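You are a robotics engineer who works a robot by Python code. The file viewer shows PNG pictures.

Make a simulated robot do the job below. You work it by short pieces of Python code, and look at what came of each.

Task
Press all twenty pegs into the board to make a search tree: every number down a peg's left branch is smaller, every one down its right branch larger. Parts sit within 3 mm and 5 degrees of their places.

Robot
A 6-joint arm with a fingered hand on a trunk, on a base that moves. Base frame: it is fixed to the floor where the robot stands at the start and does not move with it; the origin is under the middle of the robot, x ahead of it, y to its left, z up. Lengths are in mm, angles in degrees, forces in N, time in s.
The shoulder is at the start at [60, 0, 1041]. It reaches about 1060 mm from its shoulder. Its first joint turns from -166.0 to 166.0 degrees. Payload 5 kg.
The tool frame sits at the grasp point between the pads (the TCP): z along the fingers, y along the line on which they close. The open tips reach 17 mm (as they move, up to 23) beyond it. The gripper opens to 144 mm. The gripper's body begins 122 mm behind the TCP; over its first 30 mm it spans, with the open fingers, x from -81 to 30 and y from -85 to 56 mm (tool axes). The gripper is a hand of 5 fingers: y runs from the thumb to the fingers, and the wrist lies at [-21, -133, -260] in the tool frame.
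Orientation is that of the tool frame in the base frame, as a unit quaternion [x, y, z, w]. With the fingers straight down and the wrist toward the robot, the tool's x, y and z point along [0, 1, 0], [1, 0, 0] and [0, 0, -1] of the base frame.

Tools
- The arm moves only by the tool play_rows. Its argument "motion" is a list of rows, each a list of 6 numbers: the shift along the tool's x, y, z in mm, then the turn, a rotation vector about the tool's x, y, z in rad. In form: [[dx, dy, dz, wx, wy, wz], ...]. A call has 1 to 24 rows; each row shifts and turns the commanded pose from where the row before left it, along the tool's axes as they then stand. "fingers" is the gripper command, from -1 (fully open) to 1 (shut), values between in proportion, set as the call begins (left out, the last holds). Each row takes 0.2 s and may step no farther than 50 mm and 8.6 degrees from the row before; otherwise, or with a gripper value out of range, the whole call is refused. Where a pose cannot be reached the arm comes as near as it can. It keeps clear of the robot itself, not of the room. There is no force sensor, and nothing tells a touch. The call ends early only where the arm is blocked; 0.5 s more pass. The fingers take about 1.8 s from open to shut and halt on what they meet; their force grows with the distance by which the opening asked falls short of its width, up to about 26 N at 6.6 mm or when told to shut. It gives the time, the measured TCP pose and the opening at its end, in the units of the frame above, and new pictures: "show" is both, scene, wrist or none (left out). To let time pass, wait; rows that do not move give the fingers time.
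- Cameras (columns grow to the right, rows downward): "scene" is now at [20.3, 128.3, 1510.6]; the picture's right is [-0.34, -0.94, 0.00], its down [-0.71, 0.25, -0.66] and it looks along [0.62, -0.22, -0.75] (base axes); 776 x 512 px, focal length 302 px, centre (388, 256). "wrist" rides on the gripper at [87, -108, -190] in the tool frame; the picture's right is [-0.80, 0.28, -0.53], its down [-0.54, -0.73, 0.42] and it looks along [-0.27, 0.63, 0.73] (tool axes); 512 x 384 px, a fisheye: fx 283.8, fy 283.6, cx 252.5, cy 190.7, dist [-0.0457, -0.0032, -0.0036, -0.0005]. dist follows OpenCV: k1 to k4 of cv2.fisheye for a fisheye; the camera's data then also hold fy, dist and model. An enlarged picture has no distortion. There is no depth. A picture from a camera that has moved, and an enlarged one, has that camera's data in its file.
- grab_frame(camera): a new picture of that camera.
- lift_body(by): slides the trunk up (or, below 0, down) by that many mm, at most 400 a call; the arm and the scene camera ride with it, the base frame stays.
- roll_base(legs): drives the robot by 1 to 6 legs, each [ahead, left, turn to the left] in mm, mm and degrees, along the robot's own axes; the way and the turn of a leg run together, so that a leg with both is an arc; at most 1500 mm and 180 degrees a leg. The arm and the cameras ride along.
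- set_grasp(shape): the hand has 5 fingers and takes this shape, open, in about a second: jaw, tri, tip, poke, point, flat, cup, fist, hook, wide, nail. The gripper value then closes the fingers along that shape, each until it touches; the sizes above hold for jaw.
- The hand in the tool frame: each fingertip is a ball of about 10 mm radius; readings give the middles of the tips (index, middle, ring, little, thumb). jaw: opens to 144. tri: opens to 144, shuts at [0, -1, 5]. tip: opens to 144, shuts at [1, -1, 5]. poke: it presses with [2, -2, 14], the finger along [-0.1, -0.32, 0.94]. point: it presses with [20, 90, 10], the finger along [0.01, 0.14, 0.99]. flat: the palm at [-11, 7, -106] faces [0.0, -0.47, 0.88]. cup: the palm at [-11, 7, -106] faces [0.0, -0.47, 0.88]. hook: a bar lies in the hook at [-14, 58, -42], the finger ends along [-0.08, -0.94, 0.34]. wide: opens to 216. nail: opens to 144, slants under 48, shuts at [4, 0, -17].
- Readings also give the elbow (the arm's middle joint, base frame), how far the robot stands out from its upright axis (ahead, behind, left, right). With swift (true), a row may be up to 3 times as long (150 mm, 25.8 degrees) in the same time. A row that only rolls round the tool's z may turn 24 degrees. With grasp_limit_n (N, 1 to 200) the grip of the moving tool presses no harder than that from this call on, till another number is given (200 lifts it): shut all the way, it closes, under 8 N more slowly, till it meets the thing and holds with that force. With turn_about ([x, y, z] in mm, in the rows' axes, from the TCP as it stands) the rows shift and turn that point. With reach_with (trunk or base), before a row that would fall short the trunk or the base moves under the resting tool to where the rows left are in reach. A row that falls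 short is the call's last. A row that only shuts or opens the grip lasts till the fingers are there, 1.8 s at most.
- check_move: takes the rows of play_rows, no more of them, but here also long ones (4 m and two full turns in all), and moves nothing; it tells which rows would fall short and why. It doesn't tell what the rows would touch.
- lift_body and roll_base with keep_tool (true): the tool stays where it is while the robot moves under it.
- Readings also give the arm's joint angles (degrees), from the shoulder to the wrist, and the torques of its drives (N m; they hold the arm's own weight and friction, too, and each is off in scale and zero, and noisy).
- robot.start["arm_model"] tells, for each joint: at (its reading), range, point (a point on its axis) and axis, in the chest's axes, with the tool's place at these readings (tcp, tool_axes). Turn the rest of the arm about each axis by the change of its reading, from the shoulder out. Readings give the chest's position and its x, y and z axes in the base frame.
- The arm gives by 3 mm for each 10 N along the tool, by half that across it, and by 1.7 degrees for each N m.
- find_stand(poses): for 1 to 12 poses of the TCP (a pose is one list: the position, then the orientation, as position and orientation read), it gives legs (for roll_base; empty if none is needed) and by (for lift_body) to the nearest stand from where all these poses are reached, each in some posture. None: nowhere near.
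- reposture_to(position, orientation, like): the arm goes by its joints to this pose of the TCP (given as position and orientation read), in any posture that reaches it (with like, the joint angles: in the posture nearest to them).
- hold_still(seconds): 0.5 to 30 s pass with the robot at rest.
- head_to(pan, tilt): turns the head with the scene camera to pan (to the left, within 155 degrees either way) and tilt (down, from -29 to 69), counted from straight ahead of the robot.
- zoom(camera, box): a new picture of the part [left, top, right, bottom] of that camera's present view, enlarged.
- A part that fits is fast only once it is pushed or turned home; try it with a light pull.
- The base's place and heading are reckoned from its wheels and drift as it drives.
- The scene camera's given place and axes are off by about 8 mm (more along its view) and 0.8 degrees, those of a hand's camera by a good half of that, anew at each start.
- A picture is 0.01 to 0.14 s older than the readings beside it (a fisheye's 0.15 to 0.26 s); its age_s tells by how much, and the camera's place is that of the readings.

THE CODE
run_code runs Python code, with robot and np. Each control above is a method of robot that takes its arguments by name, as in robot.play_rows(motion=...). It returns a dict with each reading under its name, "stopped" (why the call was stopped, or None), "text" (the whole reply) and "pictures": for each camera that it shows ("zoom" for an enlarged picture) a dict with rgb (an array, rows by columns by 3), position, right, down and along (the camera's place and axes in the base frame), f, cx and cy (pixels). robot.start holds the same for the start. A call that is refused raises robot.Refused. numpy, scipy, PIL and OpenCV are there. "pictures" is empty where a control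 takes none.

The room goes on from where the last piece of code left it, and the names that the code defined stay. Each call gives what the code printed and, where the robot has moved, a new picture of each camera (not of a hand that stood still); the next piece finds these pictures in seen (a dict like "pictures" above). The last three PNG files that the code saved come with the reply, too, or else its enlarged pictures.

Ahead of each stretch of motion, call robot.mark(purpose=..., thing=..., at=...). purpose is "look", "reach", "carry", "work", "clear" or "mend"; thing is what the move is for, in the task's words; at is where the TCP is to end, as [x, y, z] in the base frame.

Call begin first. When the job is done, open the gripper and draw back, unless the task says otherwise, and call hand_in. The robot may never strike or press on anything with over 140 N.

Request:
begin()

```text
The code runs in /workdir/runs/start0.
time_s: 0.0
position: [502.8, 191.7, 1193.1]
orientation: [0.707, 0.707, 0.0, 0.0]
opening: 143.8
shape: jaw
fingertips: [[9.3, 80.9, 4.8], [-16.0, 82.1, 5.9], [-39.2, 83.5, 0.5], [-61.7, 80.5, -26.1], [-0.3, -82.6, 2.8]]
joint angles: [-28.7, -15.1, 0.0, 101.9, -39.2, 71.9, 13.3]
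joint torques: [-0.05, -13.8, -0.27, -16.37, -1.16, -2.06, -0.04]
elbow: [11.6, -26.4, 1393.9]
trunk travel left (down, up): [-450.0, 140.0]
robot x, y, heading: [-0.1, -0.5, -0.1]
stands out: [611.0, 319.0, 319.0, 319.0]
chest position: [-0.1, 0.6, 1041.2]
chest axes: [[1.0, 0.0, -0.0003], [0.0, 1.0, -0.0007], [0.0003, 0.0007, 1.0]]
head pan, tilt: [-19.8, 49.0]
at 0 s; pictures: scene, wrist
```

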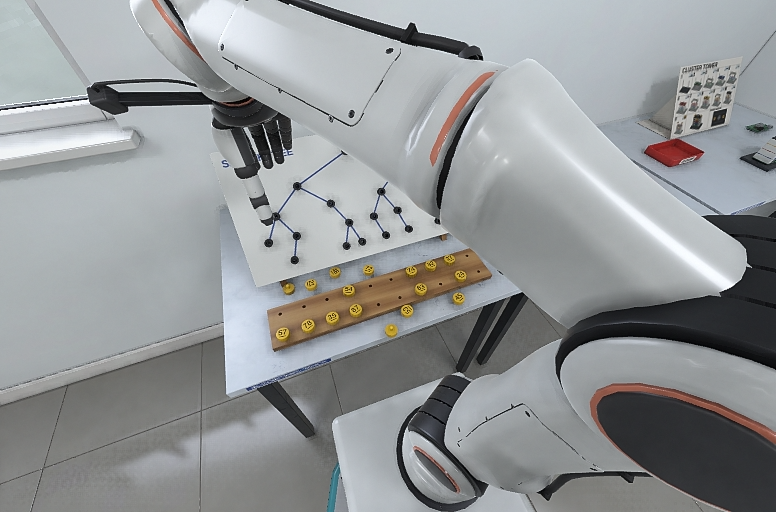

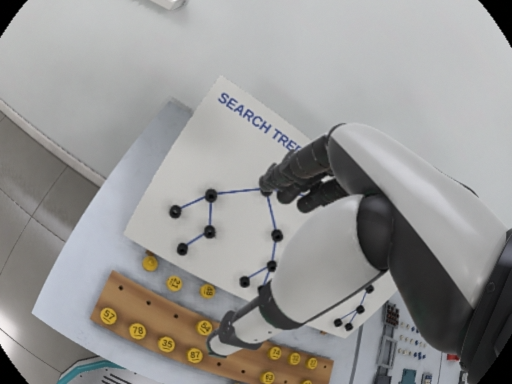

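```python
import json
print(robot.start.keys())
for k,v in robot.start.items():
    if k not in('pictures',): print(k, v)
for c,p in robot.start['pictures'].items():
    print(c,{k:v for k,v in p.items() if k!='rgb'})
z1=robot.zoom(camera='scene',box=[250,230,390,360])
z2=robot.zoom(camera='scene',box=[370,230,510,360])
z3=robot.zoom(camera='scene',box=[200,120,460,300])
print(z1['text'])
print({k:v for k,v in z1['pictures']['zoom'].items() if k!='rgb'}, z1['pictures']['zoom']['rgb'].shape)
```

```text
dict_keys(['stopped', 'text', 'time_s', 'position', 'orientation', 'opening', 'shape', 'fingertips', 'joint angles', 'joint torques', 'elbow', 'trunk travel left (down, up)', 'robot x, y, heading', 'stands out', 'chest position', 'chest axes', 'head pan, tilt', 'pictures', 'arm_model'])
stopped None
text time_s: 0.0
position: [502.8, 191.7, 1193.1]
orientation: [0.707, 0.707, 0.0, 0.0]
opening: 143.8
shape: jaw
fingertips: [[9.3, 80.9, 4.8], [-16.0, 82.1, 5.9], [-39.2, 83.5, 0.5], [-61.7, 80.5, -26.1], [-0.3, -82.6, 2.8]]
joint angles: [-28.7, -15.1, 0.0, 101.9, -39.2, 71.9, 13.3]
joint torques: [-0.05, -13.8, -0.27, -16.37, -1.16, -2.06, -0.04]
elbow: [11.6, -26.4, 1393.9]
trunk travel left (down, up): [-450.0, 140.0]
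robot x, y, heading: [-0.1, -0.5, -0.1]
stands out: [611.0, 319.0, 319.0, 319.0]
chest position: [-0.1, 0.6, 1041.2]
chest axes: [[1.0, 0.0, -0.0003], [0.0, 1.0, -0.0007], [0.0003, 0.0007, 1.0]]
head pan, tilt: [-19.8, 49.0]
time_s 0.0
position [502.8, 191.7, 1193.1]
orientation [0.707, 0.707, 0.0, 0.0]
opening 143.8
shape jaw
fingertips [[9.3, 80.9, 4.8], [-16.0, 82.1, 5.9], [-39.2, 83.5, 0.5], [-61.7, 80.5, -26.1], [-0.3, -82.6, 2.8]]
joint angles [-28.7, -15.1, 0.0, 101.9, -39.2, 71.9, 13.3]
joint torques [-0.05, -13.8, -0.27, -16.37, -1.16, -2.06, -0.04]
elbow [11.6, -26.4, 1393.9]
trunk travel left (down, up) [-450.0, 140.0]
robot x, y, heading [-0.1, -0.5, -0.1]
stands out [611.0, 319.0, 319.0, 319.0]
chest position [-0.1, 0.6, 1041.2]
chest axes [[1.0, 0.0, -0.0003], [0.0, 1.0, -0.0007], [0.0003, 0.0007, 1.0]]
head pan, tilt [-19.8, 49.0]
arm_model {'at': [-28.72, -15.09, 0.0, 101.91, -39.22, 71.94, 13.26], 'range': [[-164.0, 164.0], [-84.0, 118.0], [0.0, 0.0], [2.0, 147.0], [-164.0, 164.0], [-164.0, 164.0], [-172.0, 172.0]], 'point': [[59.7, -0.7, -171.4], [59.6, -0.8, 0.3], [35.4, -14.1, 102.7], [11.9, -27.1, 351.9], [124.9, 34.8, 398.4], [369.2, 168.6, 414.1], [411.3, 168.7, 358.2]], 'axis': [[0.0003, 0.0007, -1.0], [-0.4806, 0.877, 0.0005], [0.0, 0.0, 0.0], [-0.4806, 0.877, 0.0005], [0.8756, 0.4798, 0.0562], [0.1424, 0.8433, -0.5182], [0.6021, 0.0008, -0.7985]], 'slides': [False, False, False, False, False, False, False], 'tcp': [502.6, 190.2, 153.9], 'tool_axes': [[-0.0001, 1.0, 0.001], [1.0, 0.0001, 0.0003], [0.0003, 0.001, -1.0]]}
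scene {'position': array([  20.3,  128.3, 1510.6]), 'right': array([-3.383e-01, -9.410e-01,  8.000e-04]), 'down': array([-0.71  ,  0.2547, -0.6565]), 'along': array([ 0.6176, -0.2227, -0.7543]), 'f': 302.1, 'cx': 388.0, 'cy': 256.0, 'age_s': 0.054}
wrist {'position': array([ 394.1,  280.1, 1384.5]), 'right': array([ 0.2839, -0.7957,  0.5351]), 'down': array([-0.7259, -0.543 , -0.4223]), 'along': array([ 0.6265, -0.2685, -0.7317]), 'f': 283.8, 'cx': 252.5, 'cy': 190.7, 'fy': 283.6, 'dist': array([-0.0457, -0.0032, -0.0036, -0.0005]), 'model': 'fisheye', 'age_s': 0.241}
3.94 times; it has an f, cx and cy of its own
{'position': array([  20.3,  128.3, 1510.6]), 'right': array([-3.383e-01, -9.410e-01,  8.000e-04]), 'down': array([-0.71  ,  0.2547, -0.6565]), 'along': array([ 0.6176, -0.2227, -0.7543]), 'f': 1189.7, 'cx': 655.8, 'cy': 102.4, 'age_s': 0.054} (512, 776, 3)
at 0 s; pictures: 002_zoom.png, 003_zoom.png, 004_zoom.png
```

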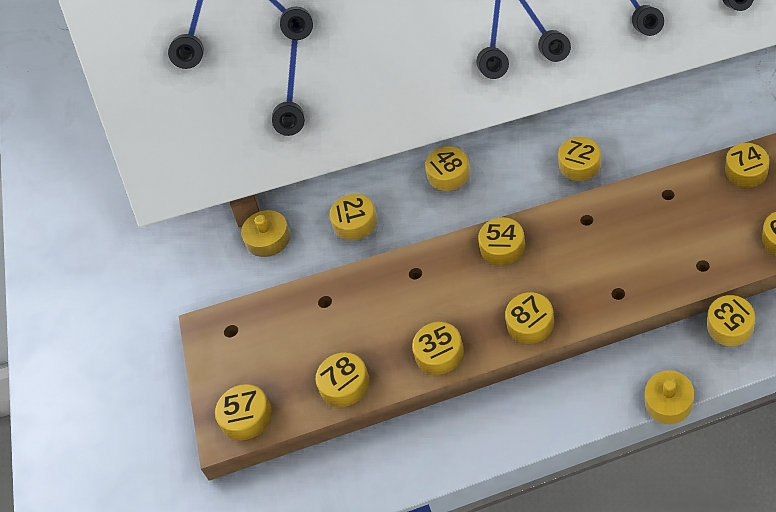

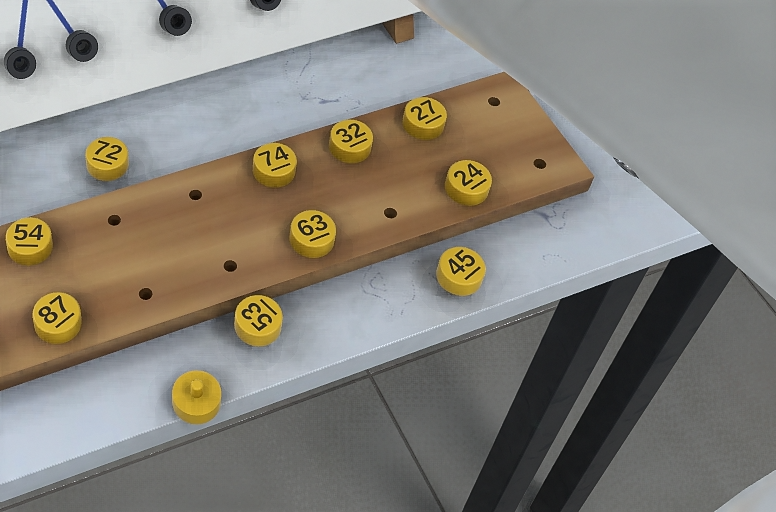

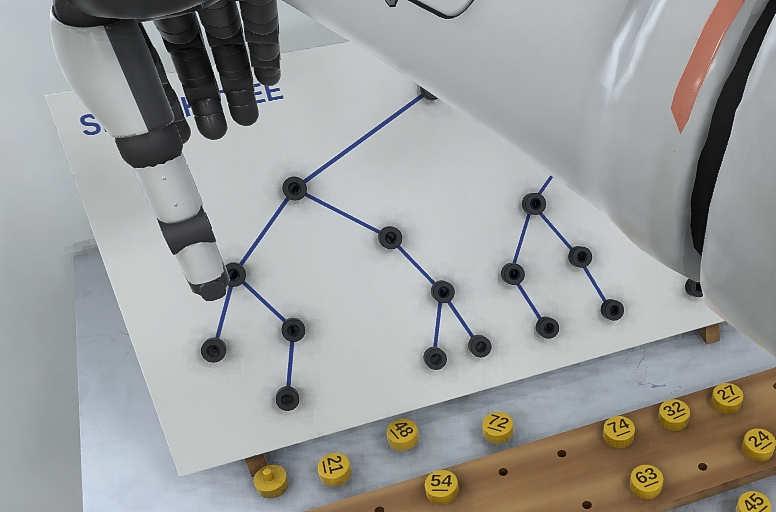

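```python
z1=robot.zoom(camera='scene',box=[265,255,355,315])
z2=robot.zoom(camera='scene',box=[370,285,475,345])
z3=robot.zoom(camera='wrist',box=[280,250,480,384])
```

```text
at 0 s; pictures: 005_zoom.png, 006_zoom.png, 007_zoom.png
```

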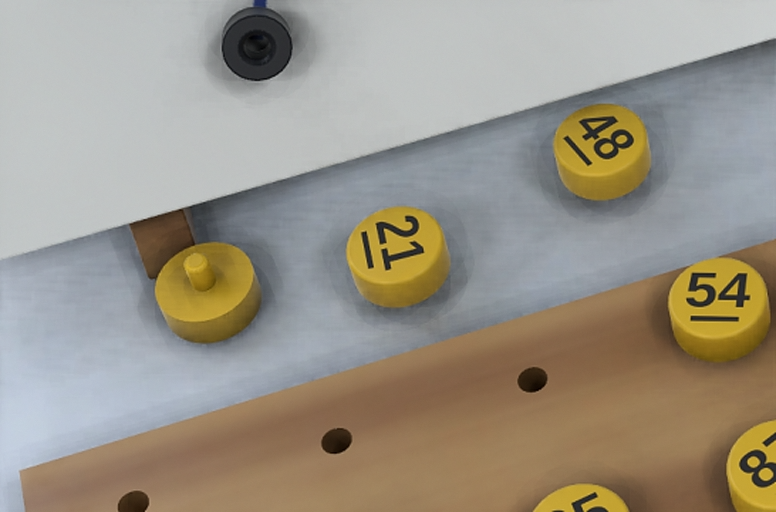

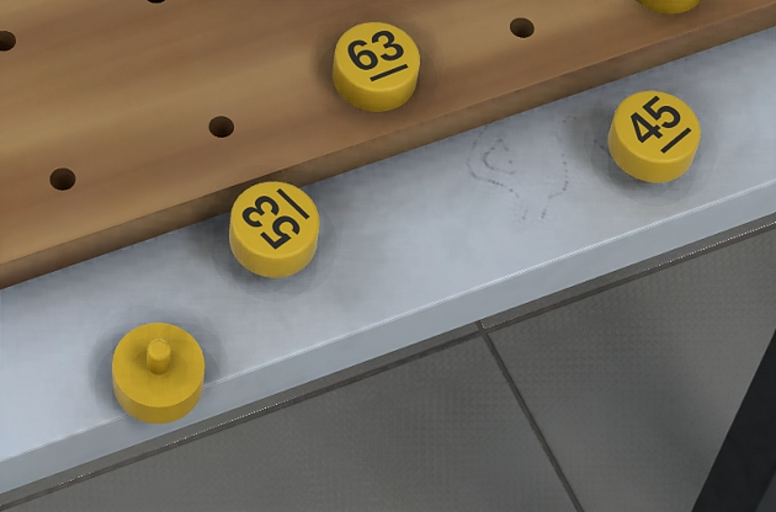

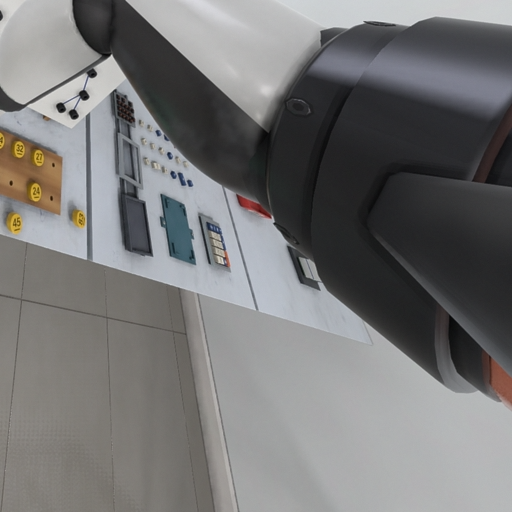

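```python
z4=robot.zoom(camera='wrist',box=[90,230,250,380])
z5=robot.zoom(camera='scene',box=[235,345,345,400])
z6=robot.zoom(camera='wrist',box=[130,150,300,300])
```

```text
at 0 s; pictures: 008_zoom.png, 009_zoom.png, 010_zoom.png
```

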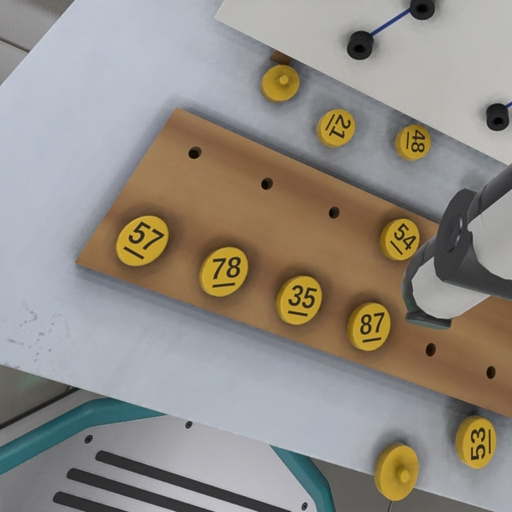

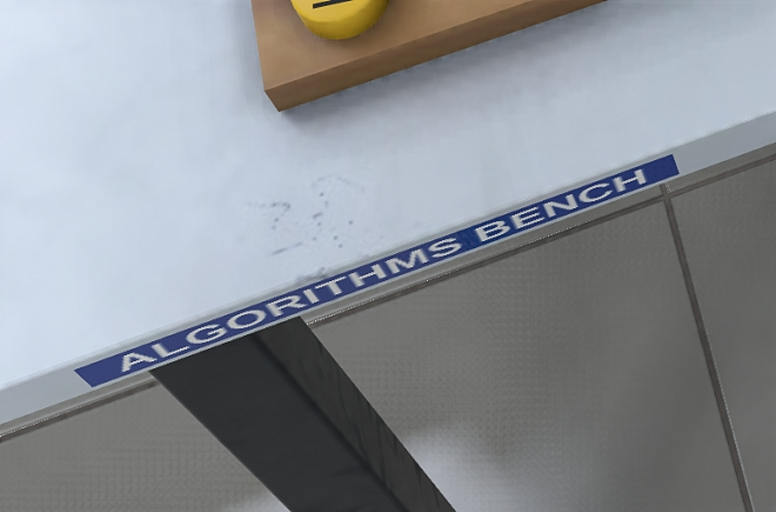

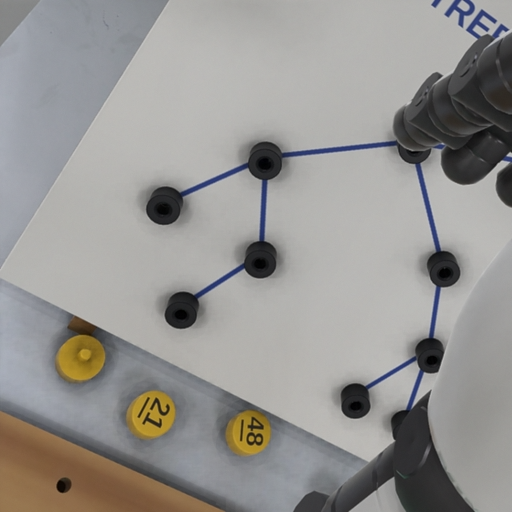

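```python
import cv2
from PIL import Image
from scipy.spatial.transform import Rotation as Rot
def ray(p,uv):
    u,v=uv
    if p.get('model')=='fisheye':
        K=np.array([[p['f'],0,p['cx']],[0,p['fy'],p['cy']],[0,0,1]])
        x,y=cv2.fisheye.undistortPoints(np.array([[[u,v]]],float),K,np.array(p['dist'],float))[0,0]
    else:
        x=(u-p['cx'])/p['f']; y=(v-p['cy'])/p['f']
    d=np.array(p['along'])+x*np.array(p['right'])+y*np.array(p['down'])
    return np.array(p['position'],float), d/np.linalg.norm(d)
def proj(p,X):
    X=np.atleast_2d(X)-p['position']
    c=np.stack([X@p['right'],X@p['down'],X@p['along']],1)
    if p.get('model')=='fisheye':
        r=np.hypot(c[:,0],c[:,1]); th=np.arctan2(r,c[:,2]); k=p['dist']
        td=th*(1+k[0]*th**2+k[1]*th**4+k[2]*th**6+k[3]*th**8)
        s=td/np.maximum(r,1e-9)
        return np.stack([p['cx']+p['f']*s*c[:,0],p['cy']+p['fy']*s*c[:,1]],1)
    return np.stack([p['cx']+p['f']*c[:,0]/c[:,2],p['cy']+p['f']*c[:,1]/c[:,2]],1)
def tri(obs):
    A=np.zeros((3,3));b=np.zeros(3);rs=[ray(p,uv) for p,uv in obs]
    for o,d in rs:
        M=np.eye(3)-np.outer(d,d);A+=M;b+=M@o
    X=np.linalg.solve(A,b)
    return X,[round(float(np.linalg.norm(np.cross(X-o,d))),1) for o,d in rs]
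def onz(p,uv,z):
    o,d=ray(p,uv);return o+d*(z-o[2])/d[2]
np.set_printoptions(precision=1,suppress=True,linewidth=150)
def Z(cam,box): return robot.zoom(camera=cam,box=box)['pictures']['zoom']
sA=Z('scene',[250,230,390,360]); wA=z4['pictures']['zoom']; wB=z6['pictures']['zoom']; sC=Z('scene',[200,120,460,300])
print({k:v for k,v in wA.items() if k!='rgb'})
for n,a,b in [('57',(242,405),(143,241)),('78',(342,374),(224,271)),('87',(529,313),(370,326)),('54',(501,236),(402,238)),('21',(352,212),(337,126)),('48',(447,164),(414,141)),('53',(731,317),(478,441)),('hole',(231,331),(195,153)),('hole',(415,273),(334,213)),('hole',(618,294),(431,349)),('corner',(179,316),(177,108)),('bcorner',(138,226),(214,18)),('stem',(261,219),(284,79)),('stem2',(669,384),(405,477))]:
    print(n,*tri([(sA,a),(wA,b)]))
for n,a,b in [('s',(212,351),(163,208)),('s',(287,400),(181,312)),('s',(293,331),(260,261)),('s',(435,359),(355,403)),('s',(390,238),(443,271)),('s',(443,293),(430,357))]:
    print(n,*tri([(sC,a),(wB,b)]))
w7=Z('wrist',[295,345,355,384])
w8=Z('wrist',[310,270,400,360])
```

```text
{'position': array([ 394.1,  280.1, 1384.5]), 'right': array([ 0.3, -0.8,  0.5]), 'down': array([-0.7, -0.5, -0.4]), 'along': array([ 0.6, -0.3, -0.7]), 'f': 598.6, 'cx': 514.0, 'cy': -83.9, 'age_s': 0.241}
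57 [417.8 250.4 849.7] [0.7, 0.7]
78 [419.9 190.5 846.5] [0.9, 0.9]
87 [422.9  69.6 846.4] [0.4, 0.4]
54 [487.2  70.8 846.2] [0.0, 0.0]
21 [545.4 162.4 840.1] [0.4, 0.4]
48 [564.7  90.9 839.8] [0.4, 0.4]
53 [380.8 -54.  839.6] [0.7, 0.7]
hole [481.1 252.6 836.3] [0.1, 0.1]
hole [484.1 131.7 836.9] [0.0, 0.0]
hole [424.5   8.5 835.1] [0.7, 0.7]
corner [503.8 282.8 836.6] [0.2, 0.2]
bcorner [573.2 298.9 852.3] [0.0, 0.0]
stem [559.5 222.5 841.3] [0.6, 0.6]
stem2 [347.4   1.2 843.6] [0.4, 0.4]
s [628.4 237.5 944.5] [0.2, 0.2]
s [596.4 186.9 891.5] [0.1, 0.1]
s [633.4 164.7 940.9] [0.1, 0.1]
s [600.2  42.2 892.1] [0.3, 0.3]
s [671.7  56.9 991.8] [0.1, 0.1]
s [637.8  19.4 940. ] [0.3, 0.3]
at 0 s; pictures: 012_zoom.png, 013_zoom.png, 014_zoom.png
```

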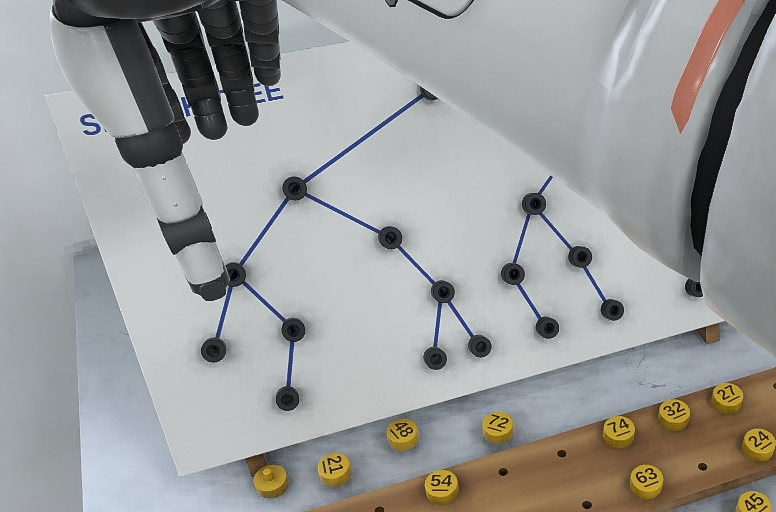

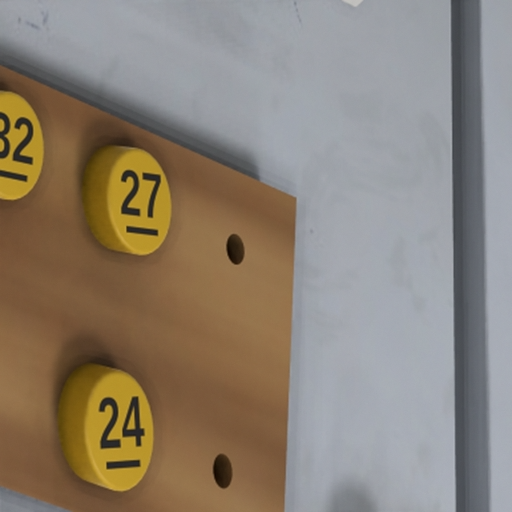

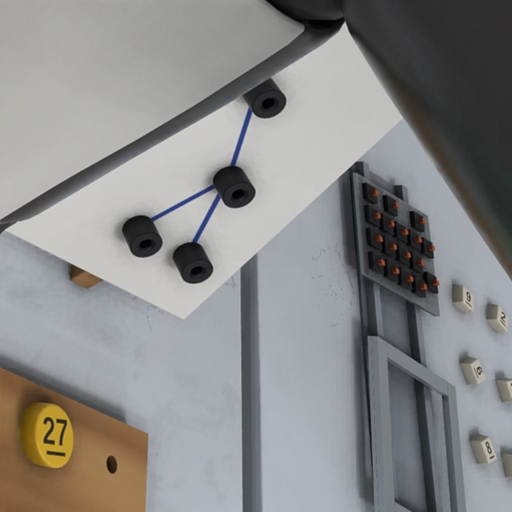

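```python
a=Z('scene',[590,40,776,220])
b=Z('scene',[0,300,400,512])
c=Z('wrist',[250,330,400,384])
```

```text
at 0 s; pictures: 015_zoom.png, 016_zoom.png, 017_zoom.png
```

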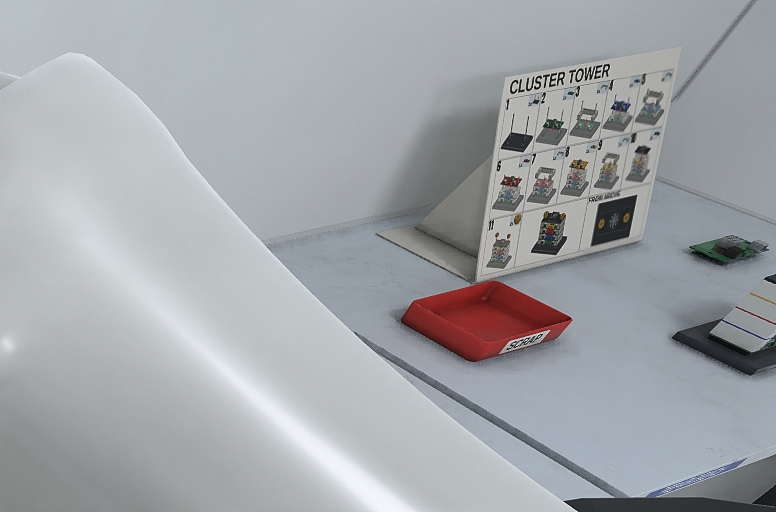

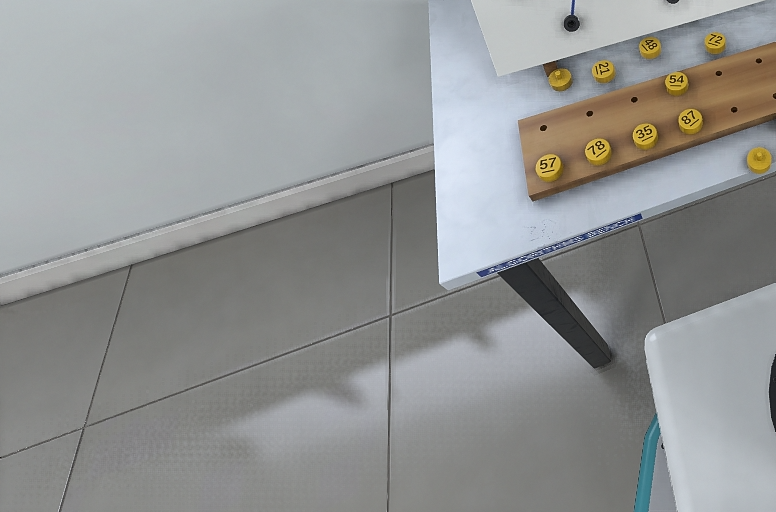

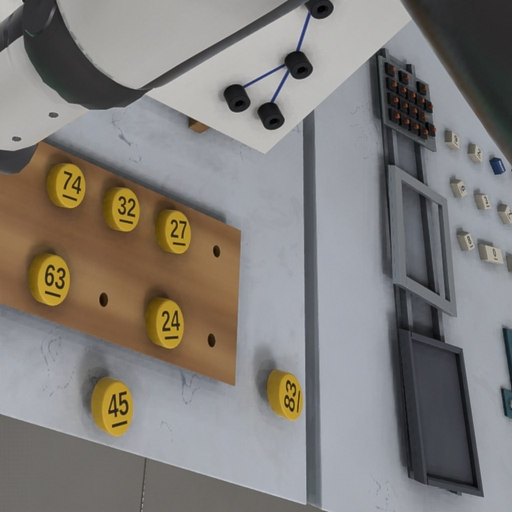

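```python
a=Z('wrist',[20,60,260,300])
b=Z('scene',[255,200,315,270])
c=Z('wrist',[165,185,225,260])
```

```text
at 0 s; pictures: 018_zoom.png, 019_zoom.png, 020_zoom.png
```

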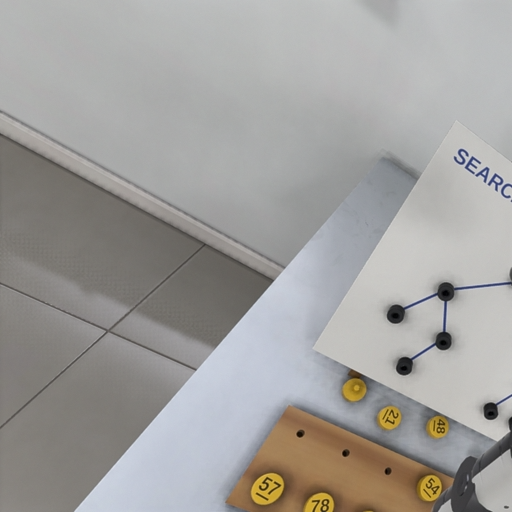

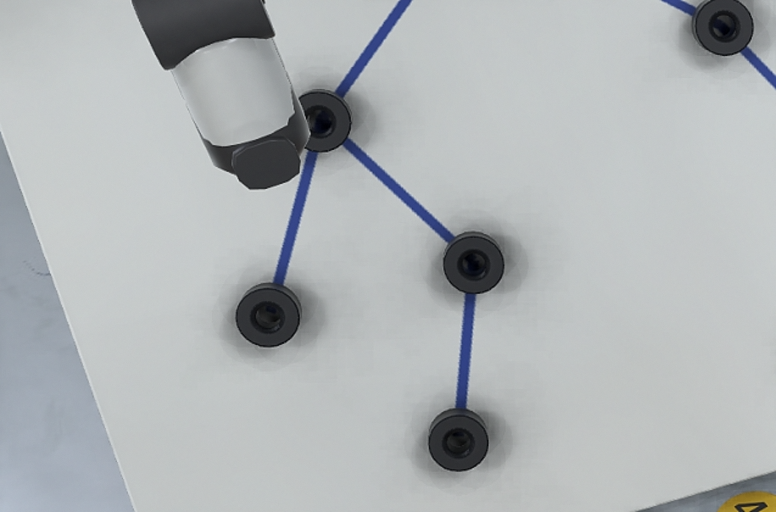

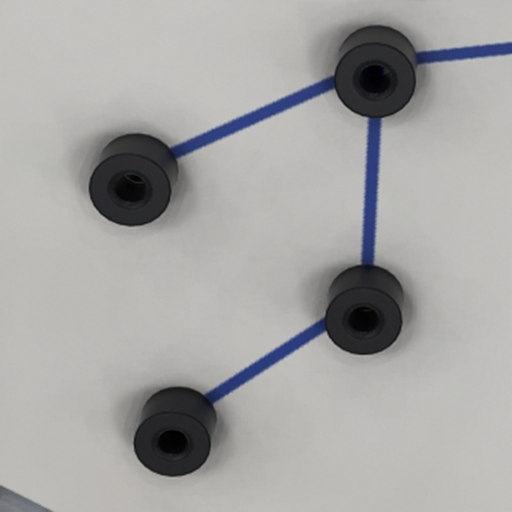

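```python
def topdown(p,z,x0,x1,y0,y1,s=1.0):
    xs=np.arange(x1,x0,-1/s); ys=np.arange(y1,y0,-1/s)
    X,Y=np.meshgrid(xs,ys,indexing='ij')
    P=np.stack([X.ravel(),Y.ravel(),np.full(X.size,z)],1)
    uv=proj(p,P).reshape(len(xs),len(ys),2).astype(np.float32)
    return cv2.remap(p['rgb'],uv[...,0],uv[...,1],cv2.INTER_LINEAR)
S0=robot.start['pictures']['scene'];W0=robot.start['pictures']['wrist']
im=np.vstack([topdown(S0,820,250,950,-600,450,0.8),topdown(W0,820,250,950,-600,450,0.8)])
Image.fromarray(im).save('td.png')
a=Z('wrist',[370,290,470,384]); Image.fromarray(a['rgb']).save('a.png')
a=Z('scene',[420,230,560,380]); Image.fromarray(a['rgb']).save('b.png')
```

```text
at 0 s; pictures: td.png, a.png, b.png
```

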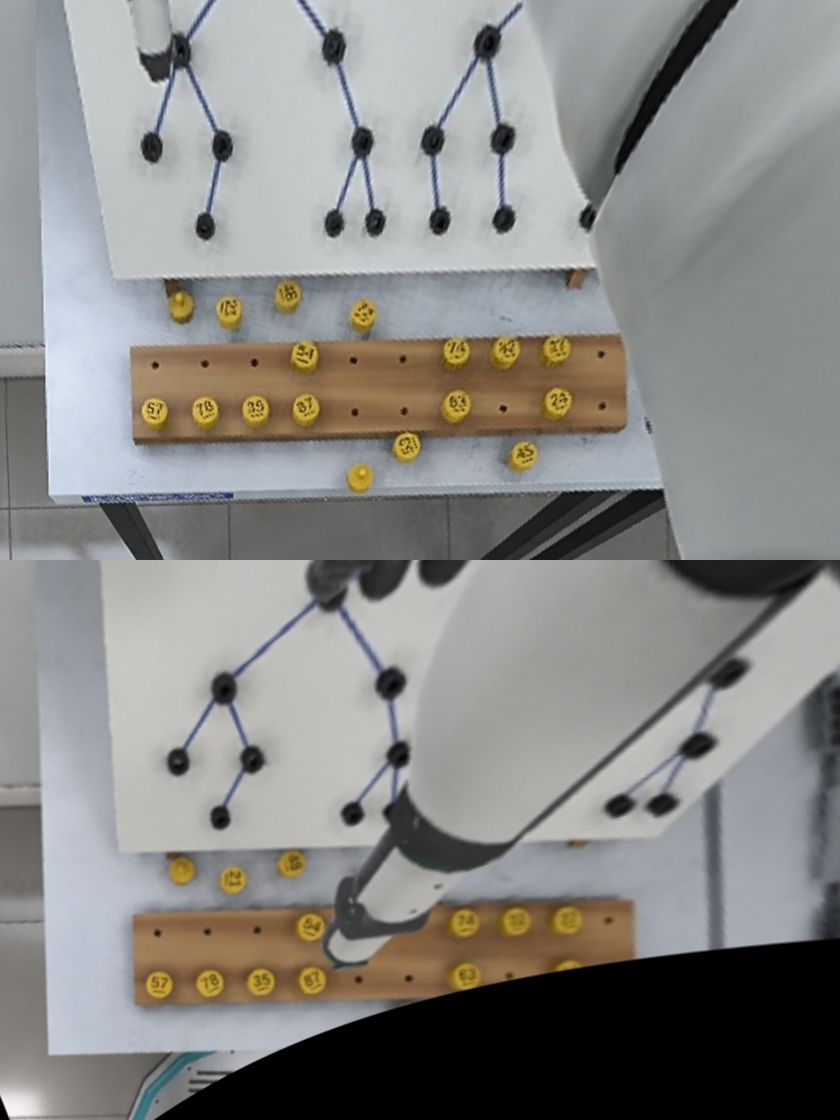

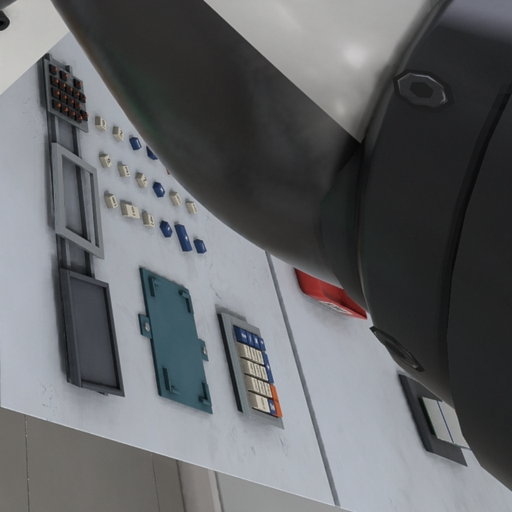

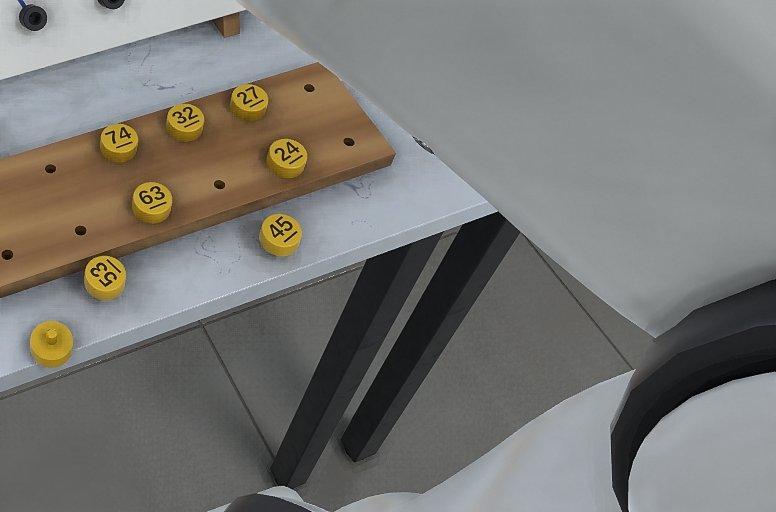

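```python
from scipy.optimize import least_squares
AM=robot.start['arm_model']
q0=np.array(AM['at']);PT=np.array(AM['point']);AX=np.array(AM['axis']);RNG=np.array(AM['range'])
T0=np.eye(4);T0[:3,:3]=Rot.from_matrix(np.array(AM['tool_axes']).T).as_matrix();T0[:3,3]=AM['tcp']
def fk(q,full=False):
    T=np.eye(4);pts=[];Ts=[]
    for i in range(7):
        pts.append(T[:3,:3]@PT[i]+T[:3,3])
        if i!=2:
            a=AX[i]/np.linalg.norm(AX[i]);R=Rot.from_rotvec(a*np.radians(q[i]-q0[i])).as_matrix()
            E=np.eye(4);E[:3,:3]=R;E[:3,3]=PT[i]-R@PT[i];T=T@E
        Ts.append(T.copy())
    return (T@T0,np.array(pts)) if full else T@T0
IDX=[0,1,3,4,5,6]
def ik(p,R,chest,qi):
    def f(x):
        q=np.zeros(7);q[IDX]=x;T=fk(q)
        return np.r_[T[:3,3]+chest-p,300*Rot.from_matrix(T[:3,:3]@R.T).as_rotvec()]
    x0=np.clip(np.array(qi,float)[IDX],RNG[IDX,0]+.01,RNG[IDX,1]-.01)
    s=least_squares(f,x0,bounds=(RNG[IDX,0],RNG[IDX,1]),xtol=1e-6,ftol=1e-6,max_nfev=60)
    q=np.zeros(7);q[IDX]=s.x
    return q,np.linalg.norm(s.fun)
RD=np.array([[0,1,0],[1,0,0],[0,0,-1.]]).T
def Rz(a):return Rot.from_euler('z',a,degrees=True).as_matrix()
def Ry(a):return Rot.from_euler('y',a,degrees=True).as_matrix()
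def Rx(a):return Rot.from_euler('x',a,degrees=True).as_matrix()
RI=Ry(-55)@RD
for bx in (0,-100,-180):
    ch=np.array([bx,0,1041.]);print('base',bx)
    for n,p,R in [('pick57',[418,250,845],RD),('pick87',[423,70,845],RD),('pick63',[425,-110,845],RD),('pick83',[400,-370,840],RD),('83y',[400,-370,840],Rz(80)@RD),('48',[565,91,838],Rz(-90)@RD),('53',[381,-54,838],Rz(90)@RD),('inv',[347,1,830],RD),
        ('insLow',[590,0,897],RI),('insLowL',[590,187,897],RI),('insLowR',[590,-300,897],RI),('pre',[550,0,925],RI),('root',[740,0,1100],RI)]:
        q,e=ik(np.array(p,float),R,ch,q0);print('  ',n,q,round(e,1))
# geometry
sD=Z('scene',[265,255,355,315]); sE=Z('scene',[370,285,475,345])
print('head dia',np.linalg.norm(onz(sD,(669,300),846.2)-onz(sD,(769,300),846.2)), np.linalg.norm(onz(sD,(346,250),840)-onz(sD,(448,250),840)))
print('table corners',onz(S0,(227,392),820),onz(S0,(219,208),820))
print('board top-left',tri([(sC,(46,96)),(W0,(220.5,76))]))
print('L',tri([(sC,(293,189)),(W0,(267,189))]))
```

```text
base 0
   pick57 [-45.6  -1.6   0.  141.9 -74.9  32.4  94.8] 0.0
   pick87 [-12.2 -10.1   0.  147.  -36.1  16.1  37.1] 38.3
   pick63 [ 29.4  -7.8   0.  147.   55.5  23.  -90.5] 16.7
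   pick83 [  62.1   15.4    0.   121.2   45.2   45.6 -118.5] 0.0
   83y [  54.9   36.4    0.    88.    -6.4   99.4 -172. ] 17.3
   48 [-24.9  27.5   0.  103.4 -59.5  83.9 109.2] 0.0
   53 [  28.6    9.     0.   130.5   13.9   76.9 -162.7] 0.0
   inv [  7.3 -12.2   0.  147.    6.3  25.2 -25.7] 96.2
   insLow [   6.1   31.2    0.   147.    29.7 -112.4   37.2] 32.2
   insLowL [ -40.    24.3    0.   143.  -164.    96.2  141.4] 29.6
   insLowR [ 53.1  34.    0.  127.  -24.7 -96.7  44.6] 0.0
   pre [  11.3   32.7    0.   147.    25.7 -119.6   41.4] 76.2
   root [  3.    4.1   0.  128.9   9.6 -52.5  16.9] 0.0
base -100
   pick57 [-35.2   9.1   0.  129.  -70.9  26.3  85.1] 0.0
   pick87 [ -8.5   0.2   0.  139.9 -59.9   7.   63.1] 0.0
   pick63 [ 21.5   3.5   0.  136.   63.2  15.9 -88. ] 0.0
   pick83 [  51.8   22.5    0.   110.8   44.9   40.7 -105.8] 0.0
   83y [  49.    47.     0.    70.3   -6.2  107.1 -170.4] 0.0
   48 [-21.1  40.4   0.   82.1 -62.1  90.3  99. ] 0.0
   53 [  22.9   20.6    0.   114.1   14.7   78.9 -156.8] 0.0
   inv [  4.5  -5.8   0.  147.   25.4   7.1 -32.8] 27.3
   insLow [  3.5  30.    0.  137.   24.9 -94.5  29.2] 0.0
   insLowL [-26.   32.5   0.  130.7  54.1 -91.8  19.8] 0.0
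   insLowR [ 43.3  39.4   0.  114.9 -20.1 -87.4  43.5] 0.0
   pre [  3.9  21.9   0.  144.7  24.2 -94.   29.1] 0.0
   root [  2.4  18.    0.  110.7   8.7 -47.4  15.2] 0.0
base -180
   pick57 [-29.5  18.    0.  116.7 -62.2  24.3  72.4] 0.0
   pick87 [ -6.9  11.1   0.  126.3 -38.    8.2  39.1] 0.0
   pick63 [ 17.6  13.6   0.  122.9  49.7  15.  -70.8] 0.0
   pick83 [ 45.3  29.4   0.  100.   40.7  38.8 -94.5] 0.0
   83y [  44.2   58.3    0.    50.2   -8.3  115.  -166.3] 0.0
   48 [-18.7  53.5   0.   59.2 -65.6  99.3  87.7] 0.0
   53 [  19.6   30.3    0.    98.9   13.5   82.5 -152.5] 0.0
   inv [  3.4   2.6   0.  140.2  79.5   2.3 -83.4] 0.0
   insLow [  2.8  35.6   0.  123.4  21.4 -84.3  25.4] 0.0
   insLowL [-21.6  38.1   0.  117.8  46.8 -82.5  14.4] 0.0
   insLowR [ 37.3  45.    0.  102.9 -18.8 -79.   42.9] 0.0
   pre [  3.1  28.    0.  131.5  21.3 -84.8  25.6] 0.0
   root [  2.1  29.1   0.   94.    7.  -40.8  13.5] 0.0
head dia 31.098827156763026 32.508467549481836
table corners [334.8 387.  820. ] [996.7 407.8 820. ]
board top-left (array([ 774.7,  305.4, 1129. ]), [1.9, 1.9])
L (array([ 710.1,  130.6, 1040.1]), [0.7, 0.7])
at 0 s; pictures: 023_zoom.png, 024_zoom.png
```

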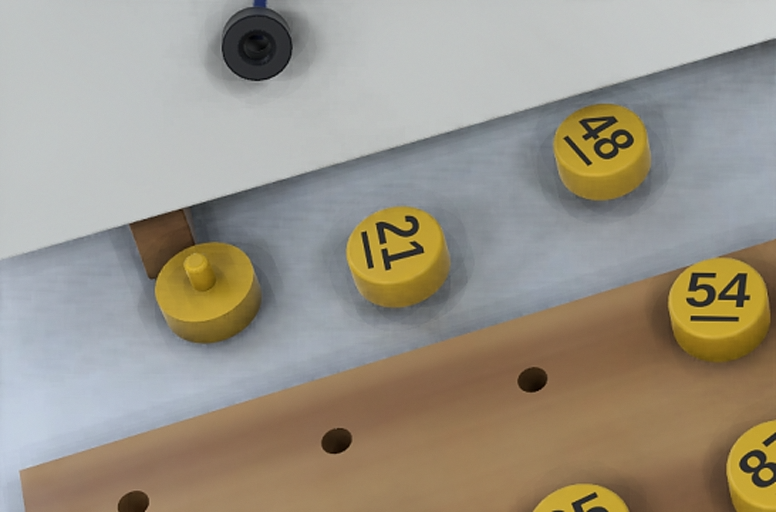

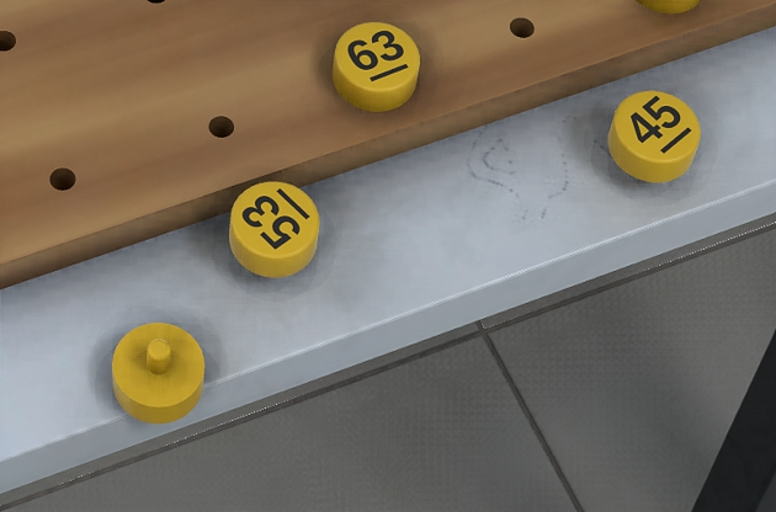

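```python
a=Z('wrist',[195,305,255,365])
b=Z('wrist',[250,150,340,225])
c=Z('scene',[235,130,300,230])
```

```text
at 0 s; pictures: 025_zoom.png, 026_zoom.png, 027_zoom.png
```

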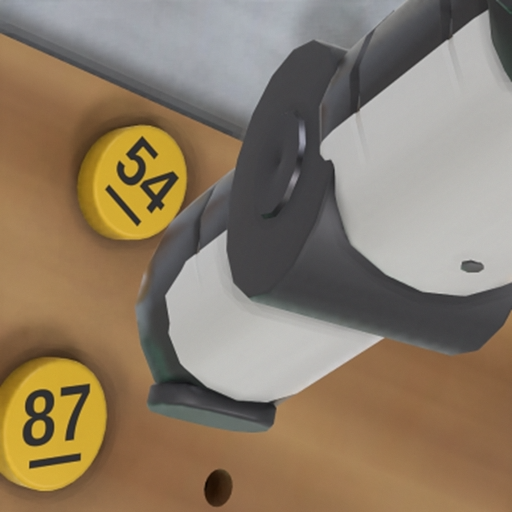

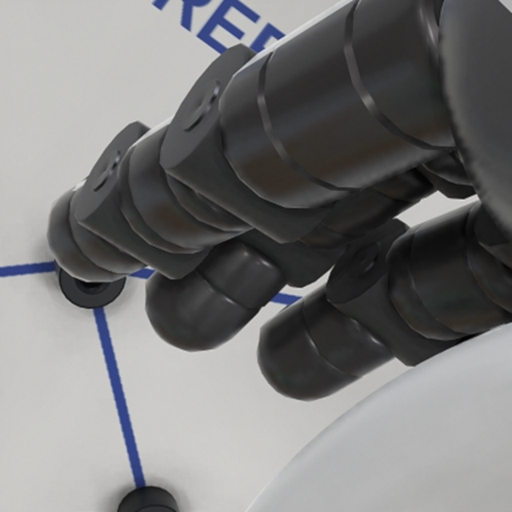

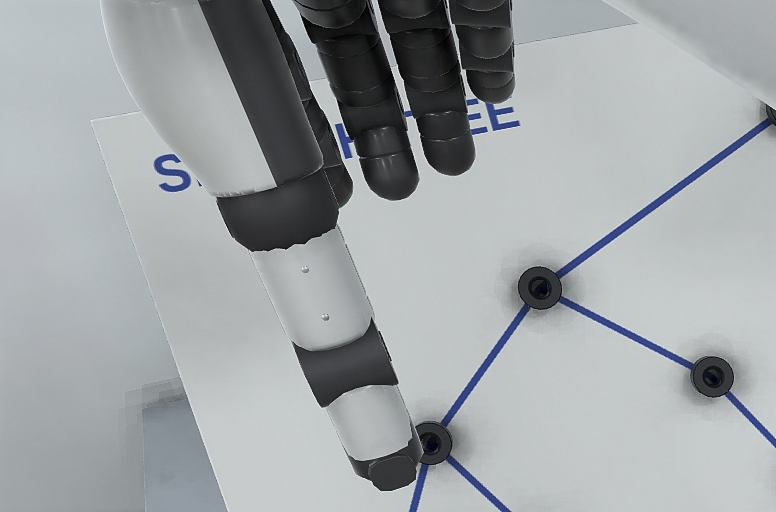

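```python
from scipy import ndimage as ndi
def yel(rgb):
    f=rgb.astype(np.float32)+1
    return (f[...,1]-f[...,2])/(f[...,1]+f[...,2]+10)   # yellow measure
def ymask(rgb,th=0.42):
    f=rgb.astype(np.float32)
    m=(yel(cv2.GaussianBlur(rgb,(3,3),0))>th)&(f[...,1]>0.62*f[...,0])&(f[...,0]>55)
    return ndi.binary_fill_holes(ndi.binary_opening(m,iterations=2))
def zoom_at(cam,p,X,half):
    u,v=proj(p,X)[0]
    W,H=(776,512) if cam=='scene' else (512,384)
    return Z(cam,[max(0,u-half),max(0,v-half),min(W,u+half),min(H,v+half)])
def basis(a):
    a=a/np.linalg.norm(a);e=np.cross(a,[0,1,0.]) if abs(a[1])<.9 else np.cross(a,[1,0,0.]);e/=np.linalg.norm(e);return e,np.cross(a,e),a
TH=np.linspace(0,2*np.pi,120,endpoint=False)
def circ(c,a,r):
    e1,e2,_=basis(np.array(a,float));return c+r*(np.outer(np.cos(TH),e1)+np.outer(np.sin(TH),e2))
DIRS=np.stack([np.cos(TH[::3]),np.sin(TH[::3])],1)
def support(p,X):
    m=ymask(p['rgb']);lab,n=ndi.label(m);u,v=proj(p,X)[0]
    cs=np.array(ndi.center_of_mass(m,lab,range(1,n+1)))[:,::-1]
    k=np.argmin(np.linalg.norm(cs-[u,v],axis=1))+1
    vv,uu=np.nonzero(lab==k);P=np.stack([uu,vv],1)+0.5
    return (P@DIRS.T).max(0)+0.3
for n,X in [('78',[420,190,846]),('35',[421,130,846]),('87',[423,70,846]),('21',[545,162,840]),('48',[565,91,840]),('53',[381,-54,840])]:
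    X=np.array(X,float)
    ps=[zoom_at('scene',S0,X,30),zoom_at('wrist',W0,X,20)]
    su=[support(p,X-[0,0,5]) for p in ps]
    def f(x):
        r=[]
        for i,(p,s) in enumerate(zip(ps,su)):
            c=x[:3]+(np.array([x[5],x[6],0]) if i else 0)*0
            P=np.vstack([circ(c-[0,0,.8],[0,0,1],x[3]),circ(c,[0,0,1],x[3]-.8),circ(c-[0,0,x[4]],[0,0,1],x[3])])
            r.append((proj(p,P)@DIRS.T).max(0)-s-(DIRS@x[5:7] if i else 0))
        return np.r_[np.concatenate(r),x[5:7]*.3]
    s=least_squares(f,np.r_[X,16,11,0,0]);print(n,np.round(s.x,2).tolist(),np.sqrt(np.mean(s.fun**2)).round(2))
Image.fromarray(ps[0]['rgb']).save('a.png');Image.fromarray(ps[1]['rgb']).save('b.png')
```

```text
78 [419.38, 190.05, 846.9, 14.93, 12.0, -0.9, 2.59] 1.74
35 [420.82, 129.76, 848.37, 14.88, 13.67, -1.77, 2.92] 0.89
87 [422.06, 69.39, 848.86, 14.92, 13.87, -2.69, 3.38] 0.6
21 [546.58, 162.02, 840.72, 14.04, 12.51, -3.81, -3.97] 1.99
48 [567.32, 90.54, 839.07, 14.01, 12.47, -6.82, -6.6] 2.1
53 [380.16, -53.62, 842.56, 14.3, 11.32, -9.17, -2.37] 2.53
at 0 s; pictures: a.png, b.png
```

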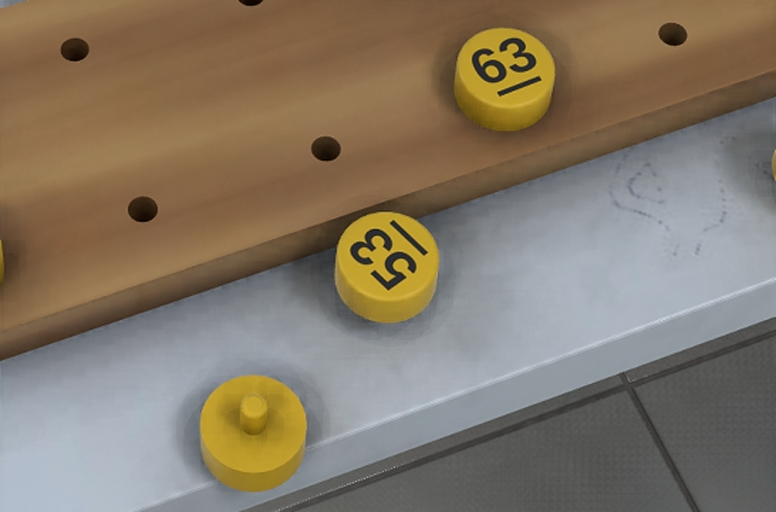

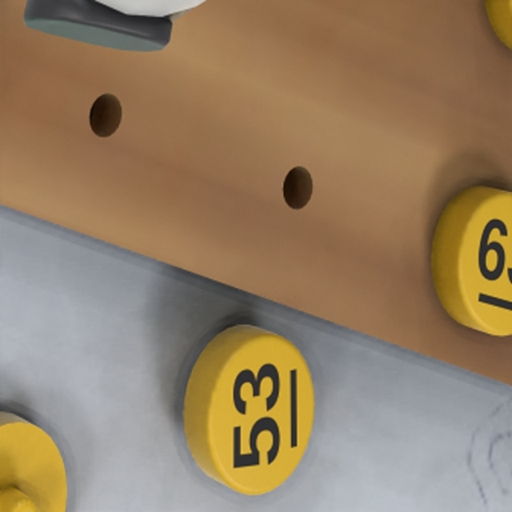

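```python
def Rp(yaw,tilt=0): # tilt>0: index side (+x tool) goes down
    return Rz(yaw)@RD@Ry(-tilt)
print(Rp(0,60).round(2).tolist())
for bx,bz in ((-180,1041),(-250,1041),(-180,900)):
  ch=np.array([bx,0,bz*1.])
  for yaw in (0,30,60,90,-90):
    q=q0.copy();out=[]
    for y_ in np.linspace(0,yaw,4): q,e=ik(np.array([400,150,950.]),Rp(y_),ch,q)
    for t in (0,30,60,30,0,-30):
        q,e=ik(np.array([350,0,832.]),Rp(yaw,t),ch,q);out.append((t,np.round(q[IDX]).astype(int).tolist(),round(e)))
    print(bx,bz,yaw,out[2:])
```

```text
[[0.0, 1.0, 0.0], [0.5, 0.0, -0.87], [-0.87, 0.0, -0.5]]
-180 1041 0 [(60, [-33, 27, 129, 114, -77, -76], 0), (30, [-18, 9, 137, 103, -40, -85], 0), (0, [3, 3, 140, 69, 3, -73], 0), (-30, [24, 13, 135, 76, 43, -101], 0)]
-180 1041 30 [(60, [-27, 18, 147, 72, -66, -67], 12), (30, [-6, 2, 146, 32, -17, -59], 0), (0, [13, 8, 133, 61, 30, -111], 0), (-30, [24, 25, 116, 43, 66, -106], 0)]
-180 1041 60 [(60, [1, -12, 147, 89, 12, -172], 130), (30, [10, 2, 142, 85, 29, -172], 16), (0, [17, 16, 122, 39, 54, -131], 0), (-30, [20, 36, 97, 18, 88, -118], 0)]
-180 1041 90 [(60, [6, -7, 141, 59, 33, -172], 156), (30, [15, 10, 129, 46, 53, -172], 40), (0, [15, 25, 109, 19, 76, -150], 0), (-30, [12, 46, 81, -5, 110, -137], 0)]
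-180 1041 -90 [(60, [-11, 63, 60, -101, 160, 11], 0), (30, [-13, 39, 90, -64, 108, 69], 0), (0, [-17, 20, 116, -61, 74, 111], 0), (-30, [-23, 11, 138, -87, 56, 167], 0)]
-250 1041 0 [(60, [-28, 33, 118, 112, -75, -83], 0), (30, [-15, 17, 125, 105, -39, -92], 0), (0, [3, 12, 128, 25, 4, -30], 0), (-30, [20, 21, 124, 74, 41, -94], 0)]
-250 1041 30 [(60, [-21, 22, 139, 64, -61, -70], 0), (30, [-5, 11, 135, 33, -14, -63], 0), (0, [11, 17, 121, 55, 30, -103], 0), (-30, [21, 33, 104, 41, 67, -99], 0)]
-250 1041 60 [(60, [1, 3, 133, 90, 12, -172], 129), (30, [9, 12, 131, 87, 28, -172], 8), (0, [14, 25, 109, 36, 56, -125], 0), (-30, [17, 45, 81, 16, 93, -114], 0)]
-250 1041 90 [(60, [7, 8, 126, 58, 36, -172], 151), (30, [14, 19, 118, 46, 54, -172], 28), (0, [13, 34, 94, 17, 80, -147], 0), (-30, [11, 57, 60, -10, 121, -138], 0)]
-250 1041 -90 [(60, [-10, 69, 46, -108, 164, 2], 33), (30, [-12, 49, 72, -70, 117, 60], 0), (0, [-14, 28, 103, -62, 77, 105], 0), (-30, [-19, 19, 127, -86, 56, 161], 0)]
-180 900 0 [(60, [-33, 7, 128, -101, 80, 38], 0), (30, [-18, -8, 131, -72, 49, 36], 0), (0, [3, -13, 132, -2, 29, -15], 0), (-30, [24, -4, 130, 48, 51, -70], 0)]
-180 900 30 [(60, [-26, -10, 147, -118, 50, 49], 8), (30, [-6, -18, 139, -33, 17, -13], 0), (0, [13, -7, 126, 28, 46, -82], 0), (-30, [24, 11, 112, 30, 78, -93], 0)]
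-180 900 60 [(60, [2, -23, 147, 89, 13, -172], 57), (30, [11, -15, 137, 48, 36, -134], 0), (0, [17, 3, 115, 23, 71, -117], 0), (-30, [20, 25, 93, 9, 104, -114], 0)]
-180 900 90 [(60, [11, -23, 142, 55, 44, -172], 97), (30, [20, -4, 126, 36, 70, -170], 0), (0, [15, 14, 102, 8, 93, -145], 0), (-30, [12, 36, 76, -15, 129, -141], 0)]
-180 900 -90 [(60, [-11, 45, 70, -108, 164, 2], 36), (30, [-13, 29, 84, -76, 128, 50], 0), (0, [-17, 8, 110, -64, 93, 92], 0), (-30, [-23, -7, 133, -75, 69, 137], 0)]
at 0 s; pictures: none, as the robot has not moved
```

```python
LOG=[]
def keep(r,tag=''):
    global cur
    cur=r
    LOG.append((tag,r))
    return r
def brief(r):
    print({k:r.get(k) for k in ('stopped','time_s','position','orientation','opening','fingertips','joint angles','robot x, y, heading','chest position')})
robot.mark(purpose='reach',thing='pegs',at=[303,192,1193])
r=keep(robot.roll_base(legs=[[-200,0,0]]));brief(r)
r=keep(robot.set_grasp(shape='tip'));print(r['text'])
```

```text
{'stopped': None, 'time_s': 1.7, 'position': [300.0, 189.2, 1193.9], 'orientation': [0.709, 0.706, -0.001, 0.001], 'opening': 143.8, 'fingertips': [[9.3, 80.9, 4.8], [-16.0, 82.1, 5.9], [-39.2, 83.5, 0.5], [-61.7, 80.5, -26.1], [-0.3, -82.6, 2.8]], 'joint angles': [-28.7, -15.1, 0.0, 101.9, -39.3, 71.9, 13.3], 'robot x, y, heading': [-201.9, 1.3, -0.2], 'chest position': [-202.8, -0.0, 1040.3]}
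time_s: 2.6
position: [300.2, 190.2, 1195.3]
orientation: [0.709, 0.705, -0.001, 0.001]
opening: 135.8
shape: tip
fingertips: [[1.5, 81.6, 3.6], [-12.8, -5.1, -64.0], [-36.1, -10.4, -73.0], [-51.9, -12.5, -80.5], [-0.3, -82.6, 2.8]]
joint angles: [-28.8, -15.0, 0.0, 101.8, -39.4, 72.0, 13.3]
joint torques: [-0.01, -13.56, -0.18, -16.11, -1.0, -2.01, -0.13]
elbow: [-191.7, -23.1, 1394.4]
trunk travel left (down, up): [-450.0, 140.0]
robot x, y, heading: [-202.1, 1.3, -0.2]
stands out: [597.0, 319.0, 319.0, 319.0]
chest position: [-204.4, 0.7, 1040.8]
chest axes: [[1.0, -0.0034, -0.0003], [0.0034, 1.0, -0.0007], [0.0003, 0.0007, 1.0]]
head pan, tilt: [-19.8, 49.0]
at 3 s; pictures: scene, wrist
```

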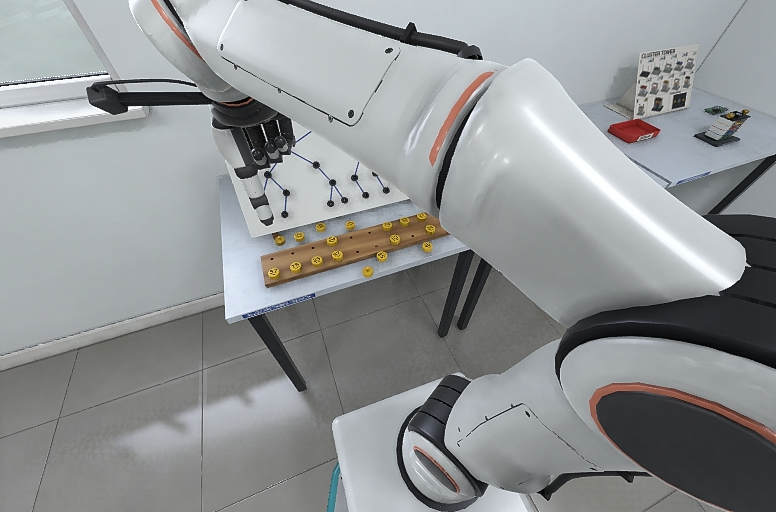

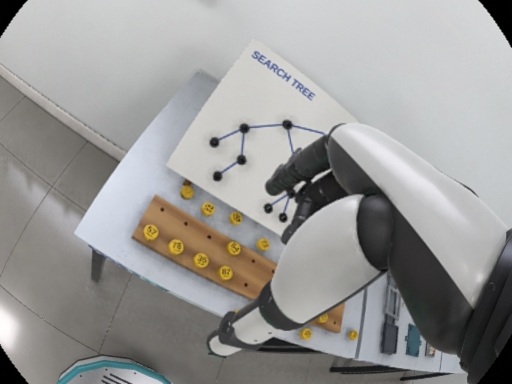

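```python
S1=seen['scene'];W1=seen['wrist']
a=Z('wrist',[165,150,295,270])
b=Z('scene',[260,190,440,290])
c=Z('scene',[215,95,305,230])
```

```text
at 5 s; pictures: 043_zoom.png, 044_zoom.png, 045_zoom.png
```

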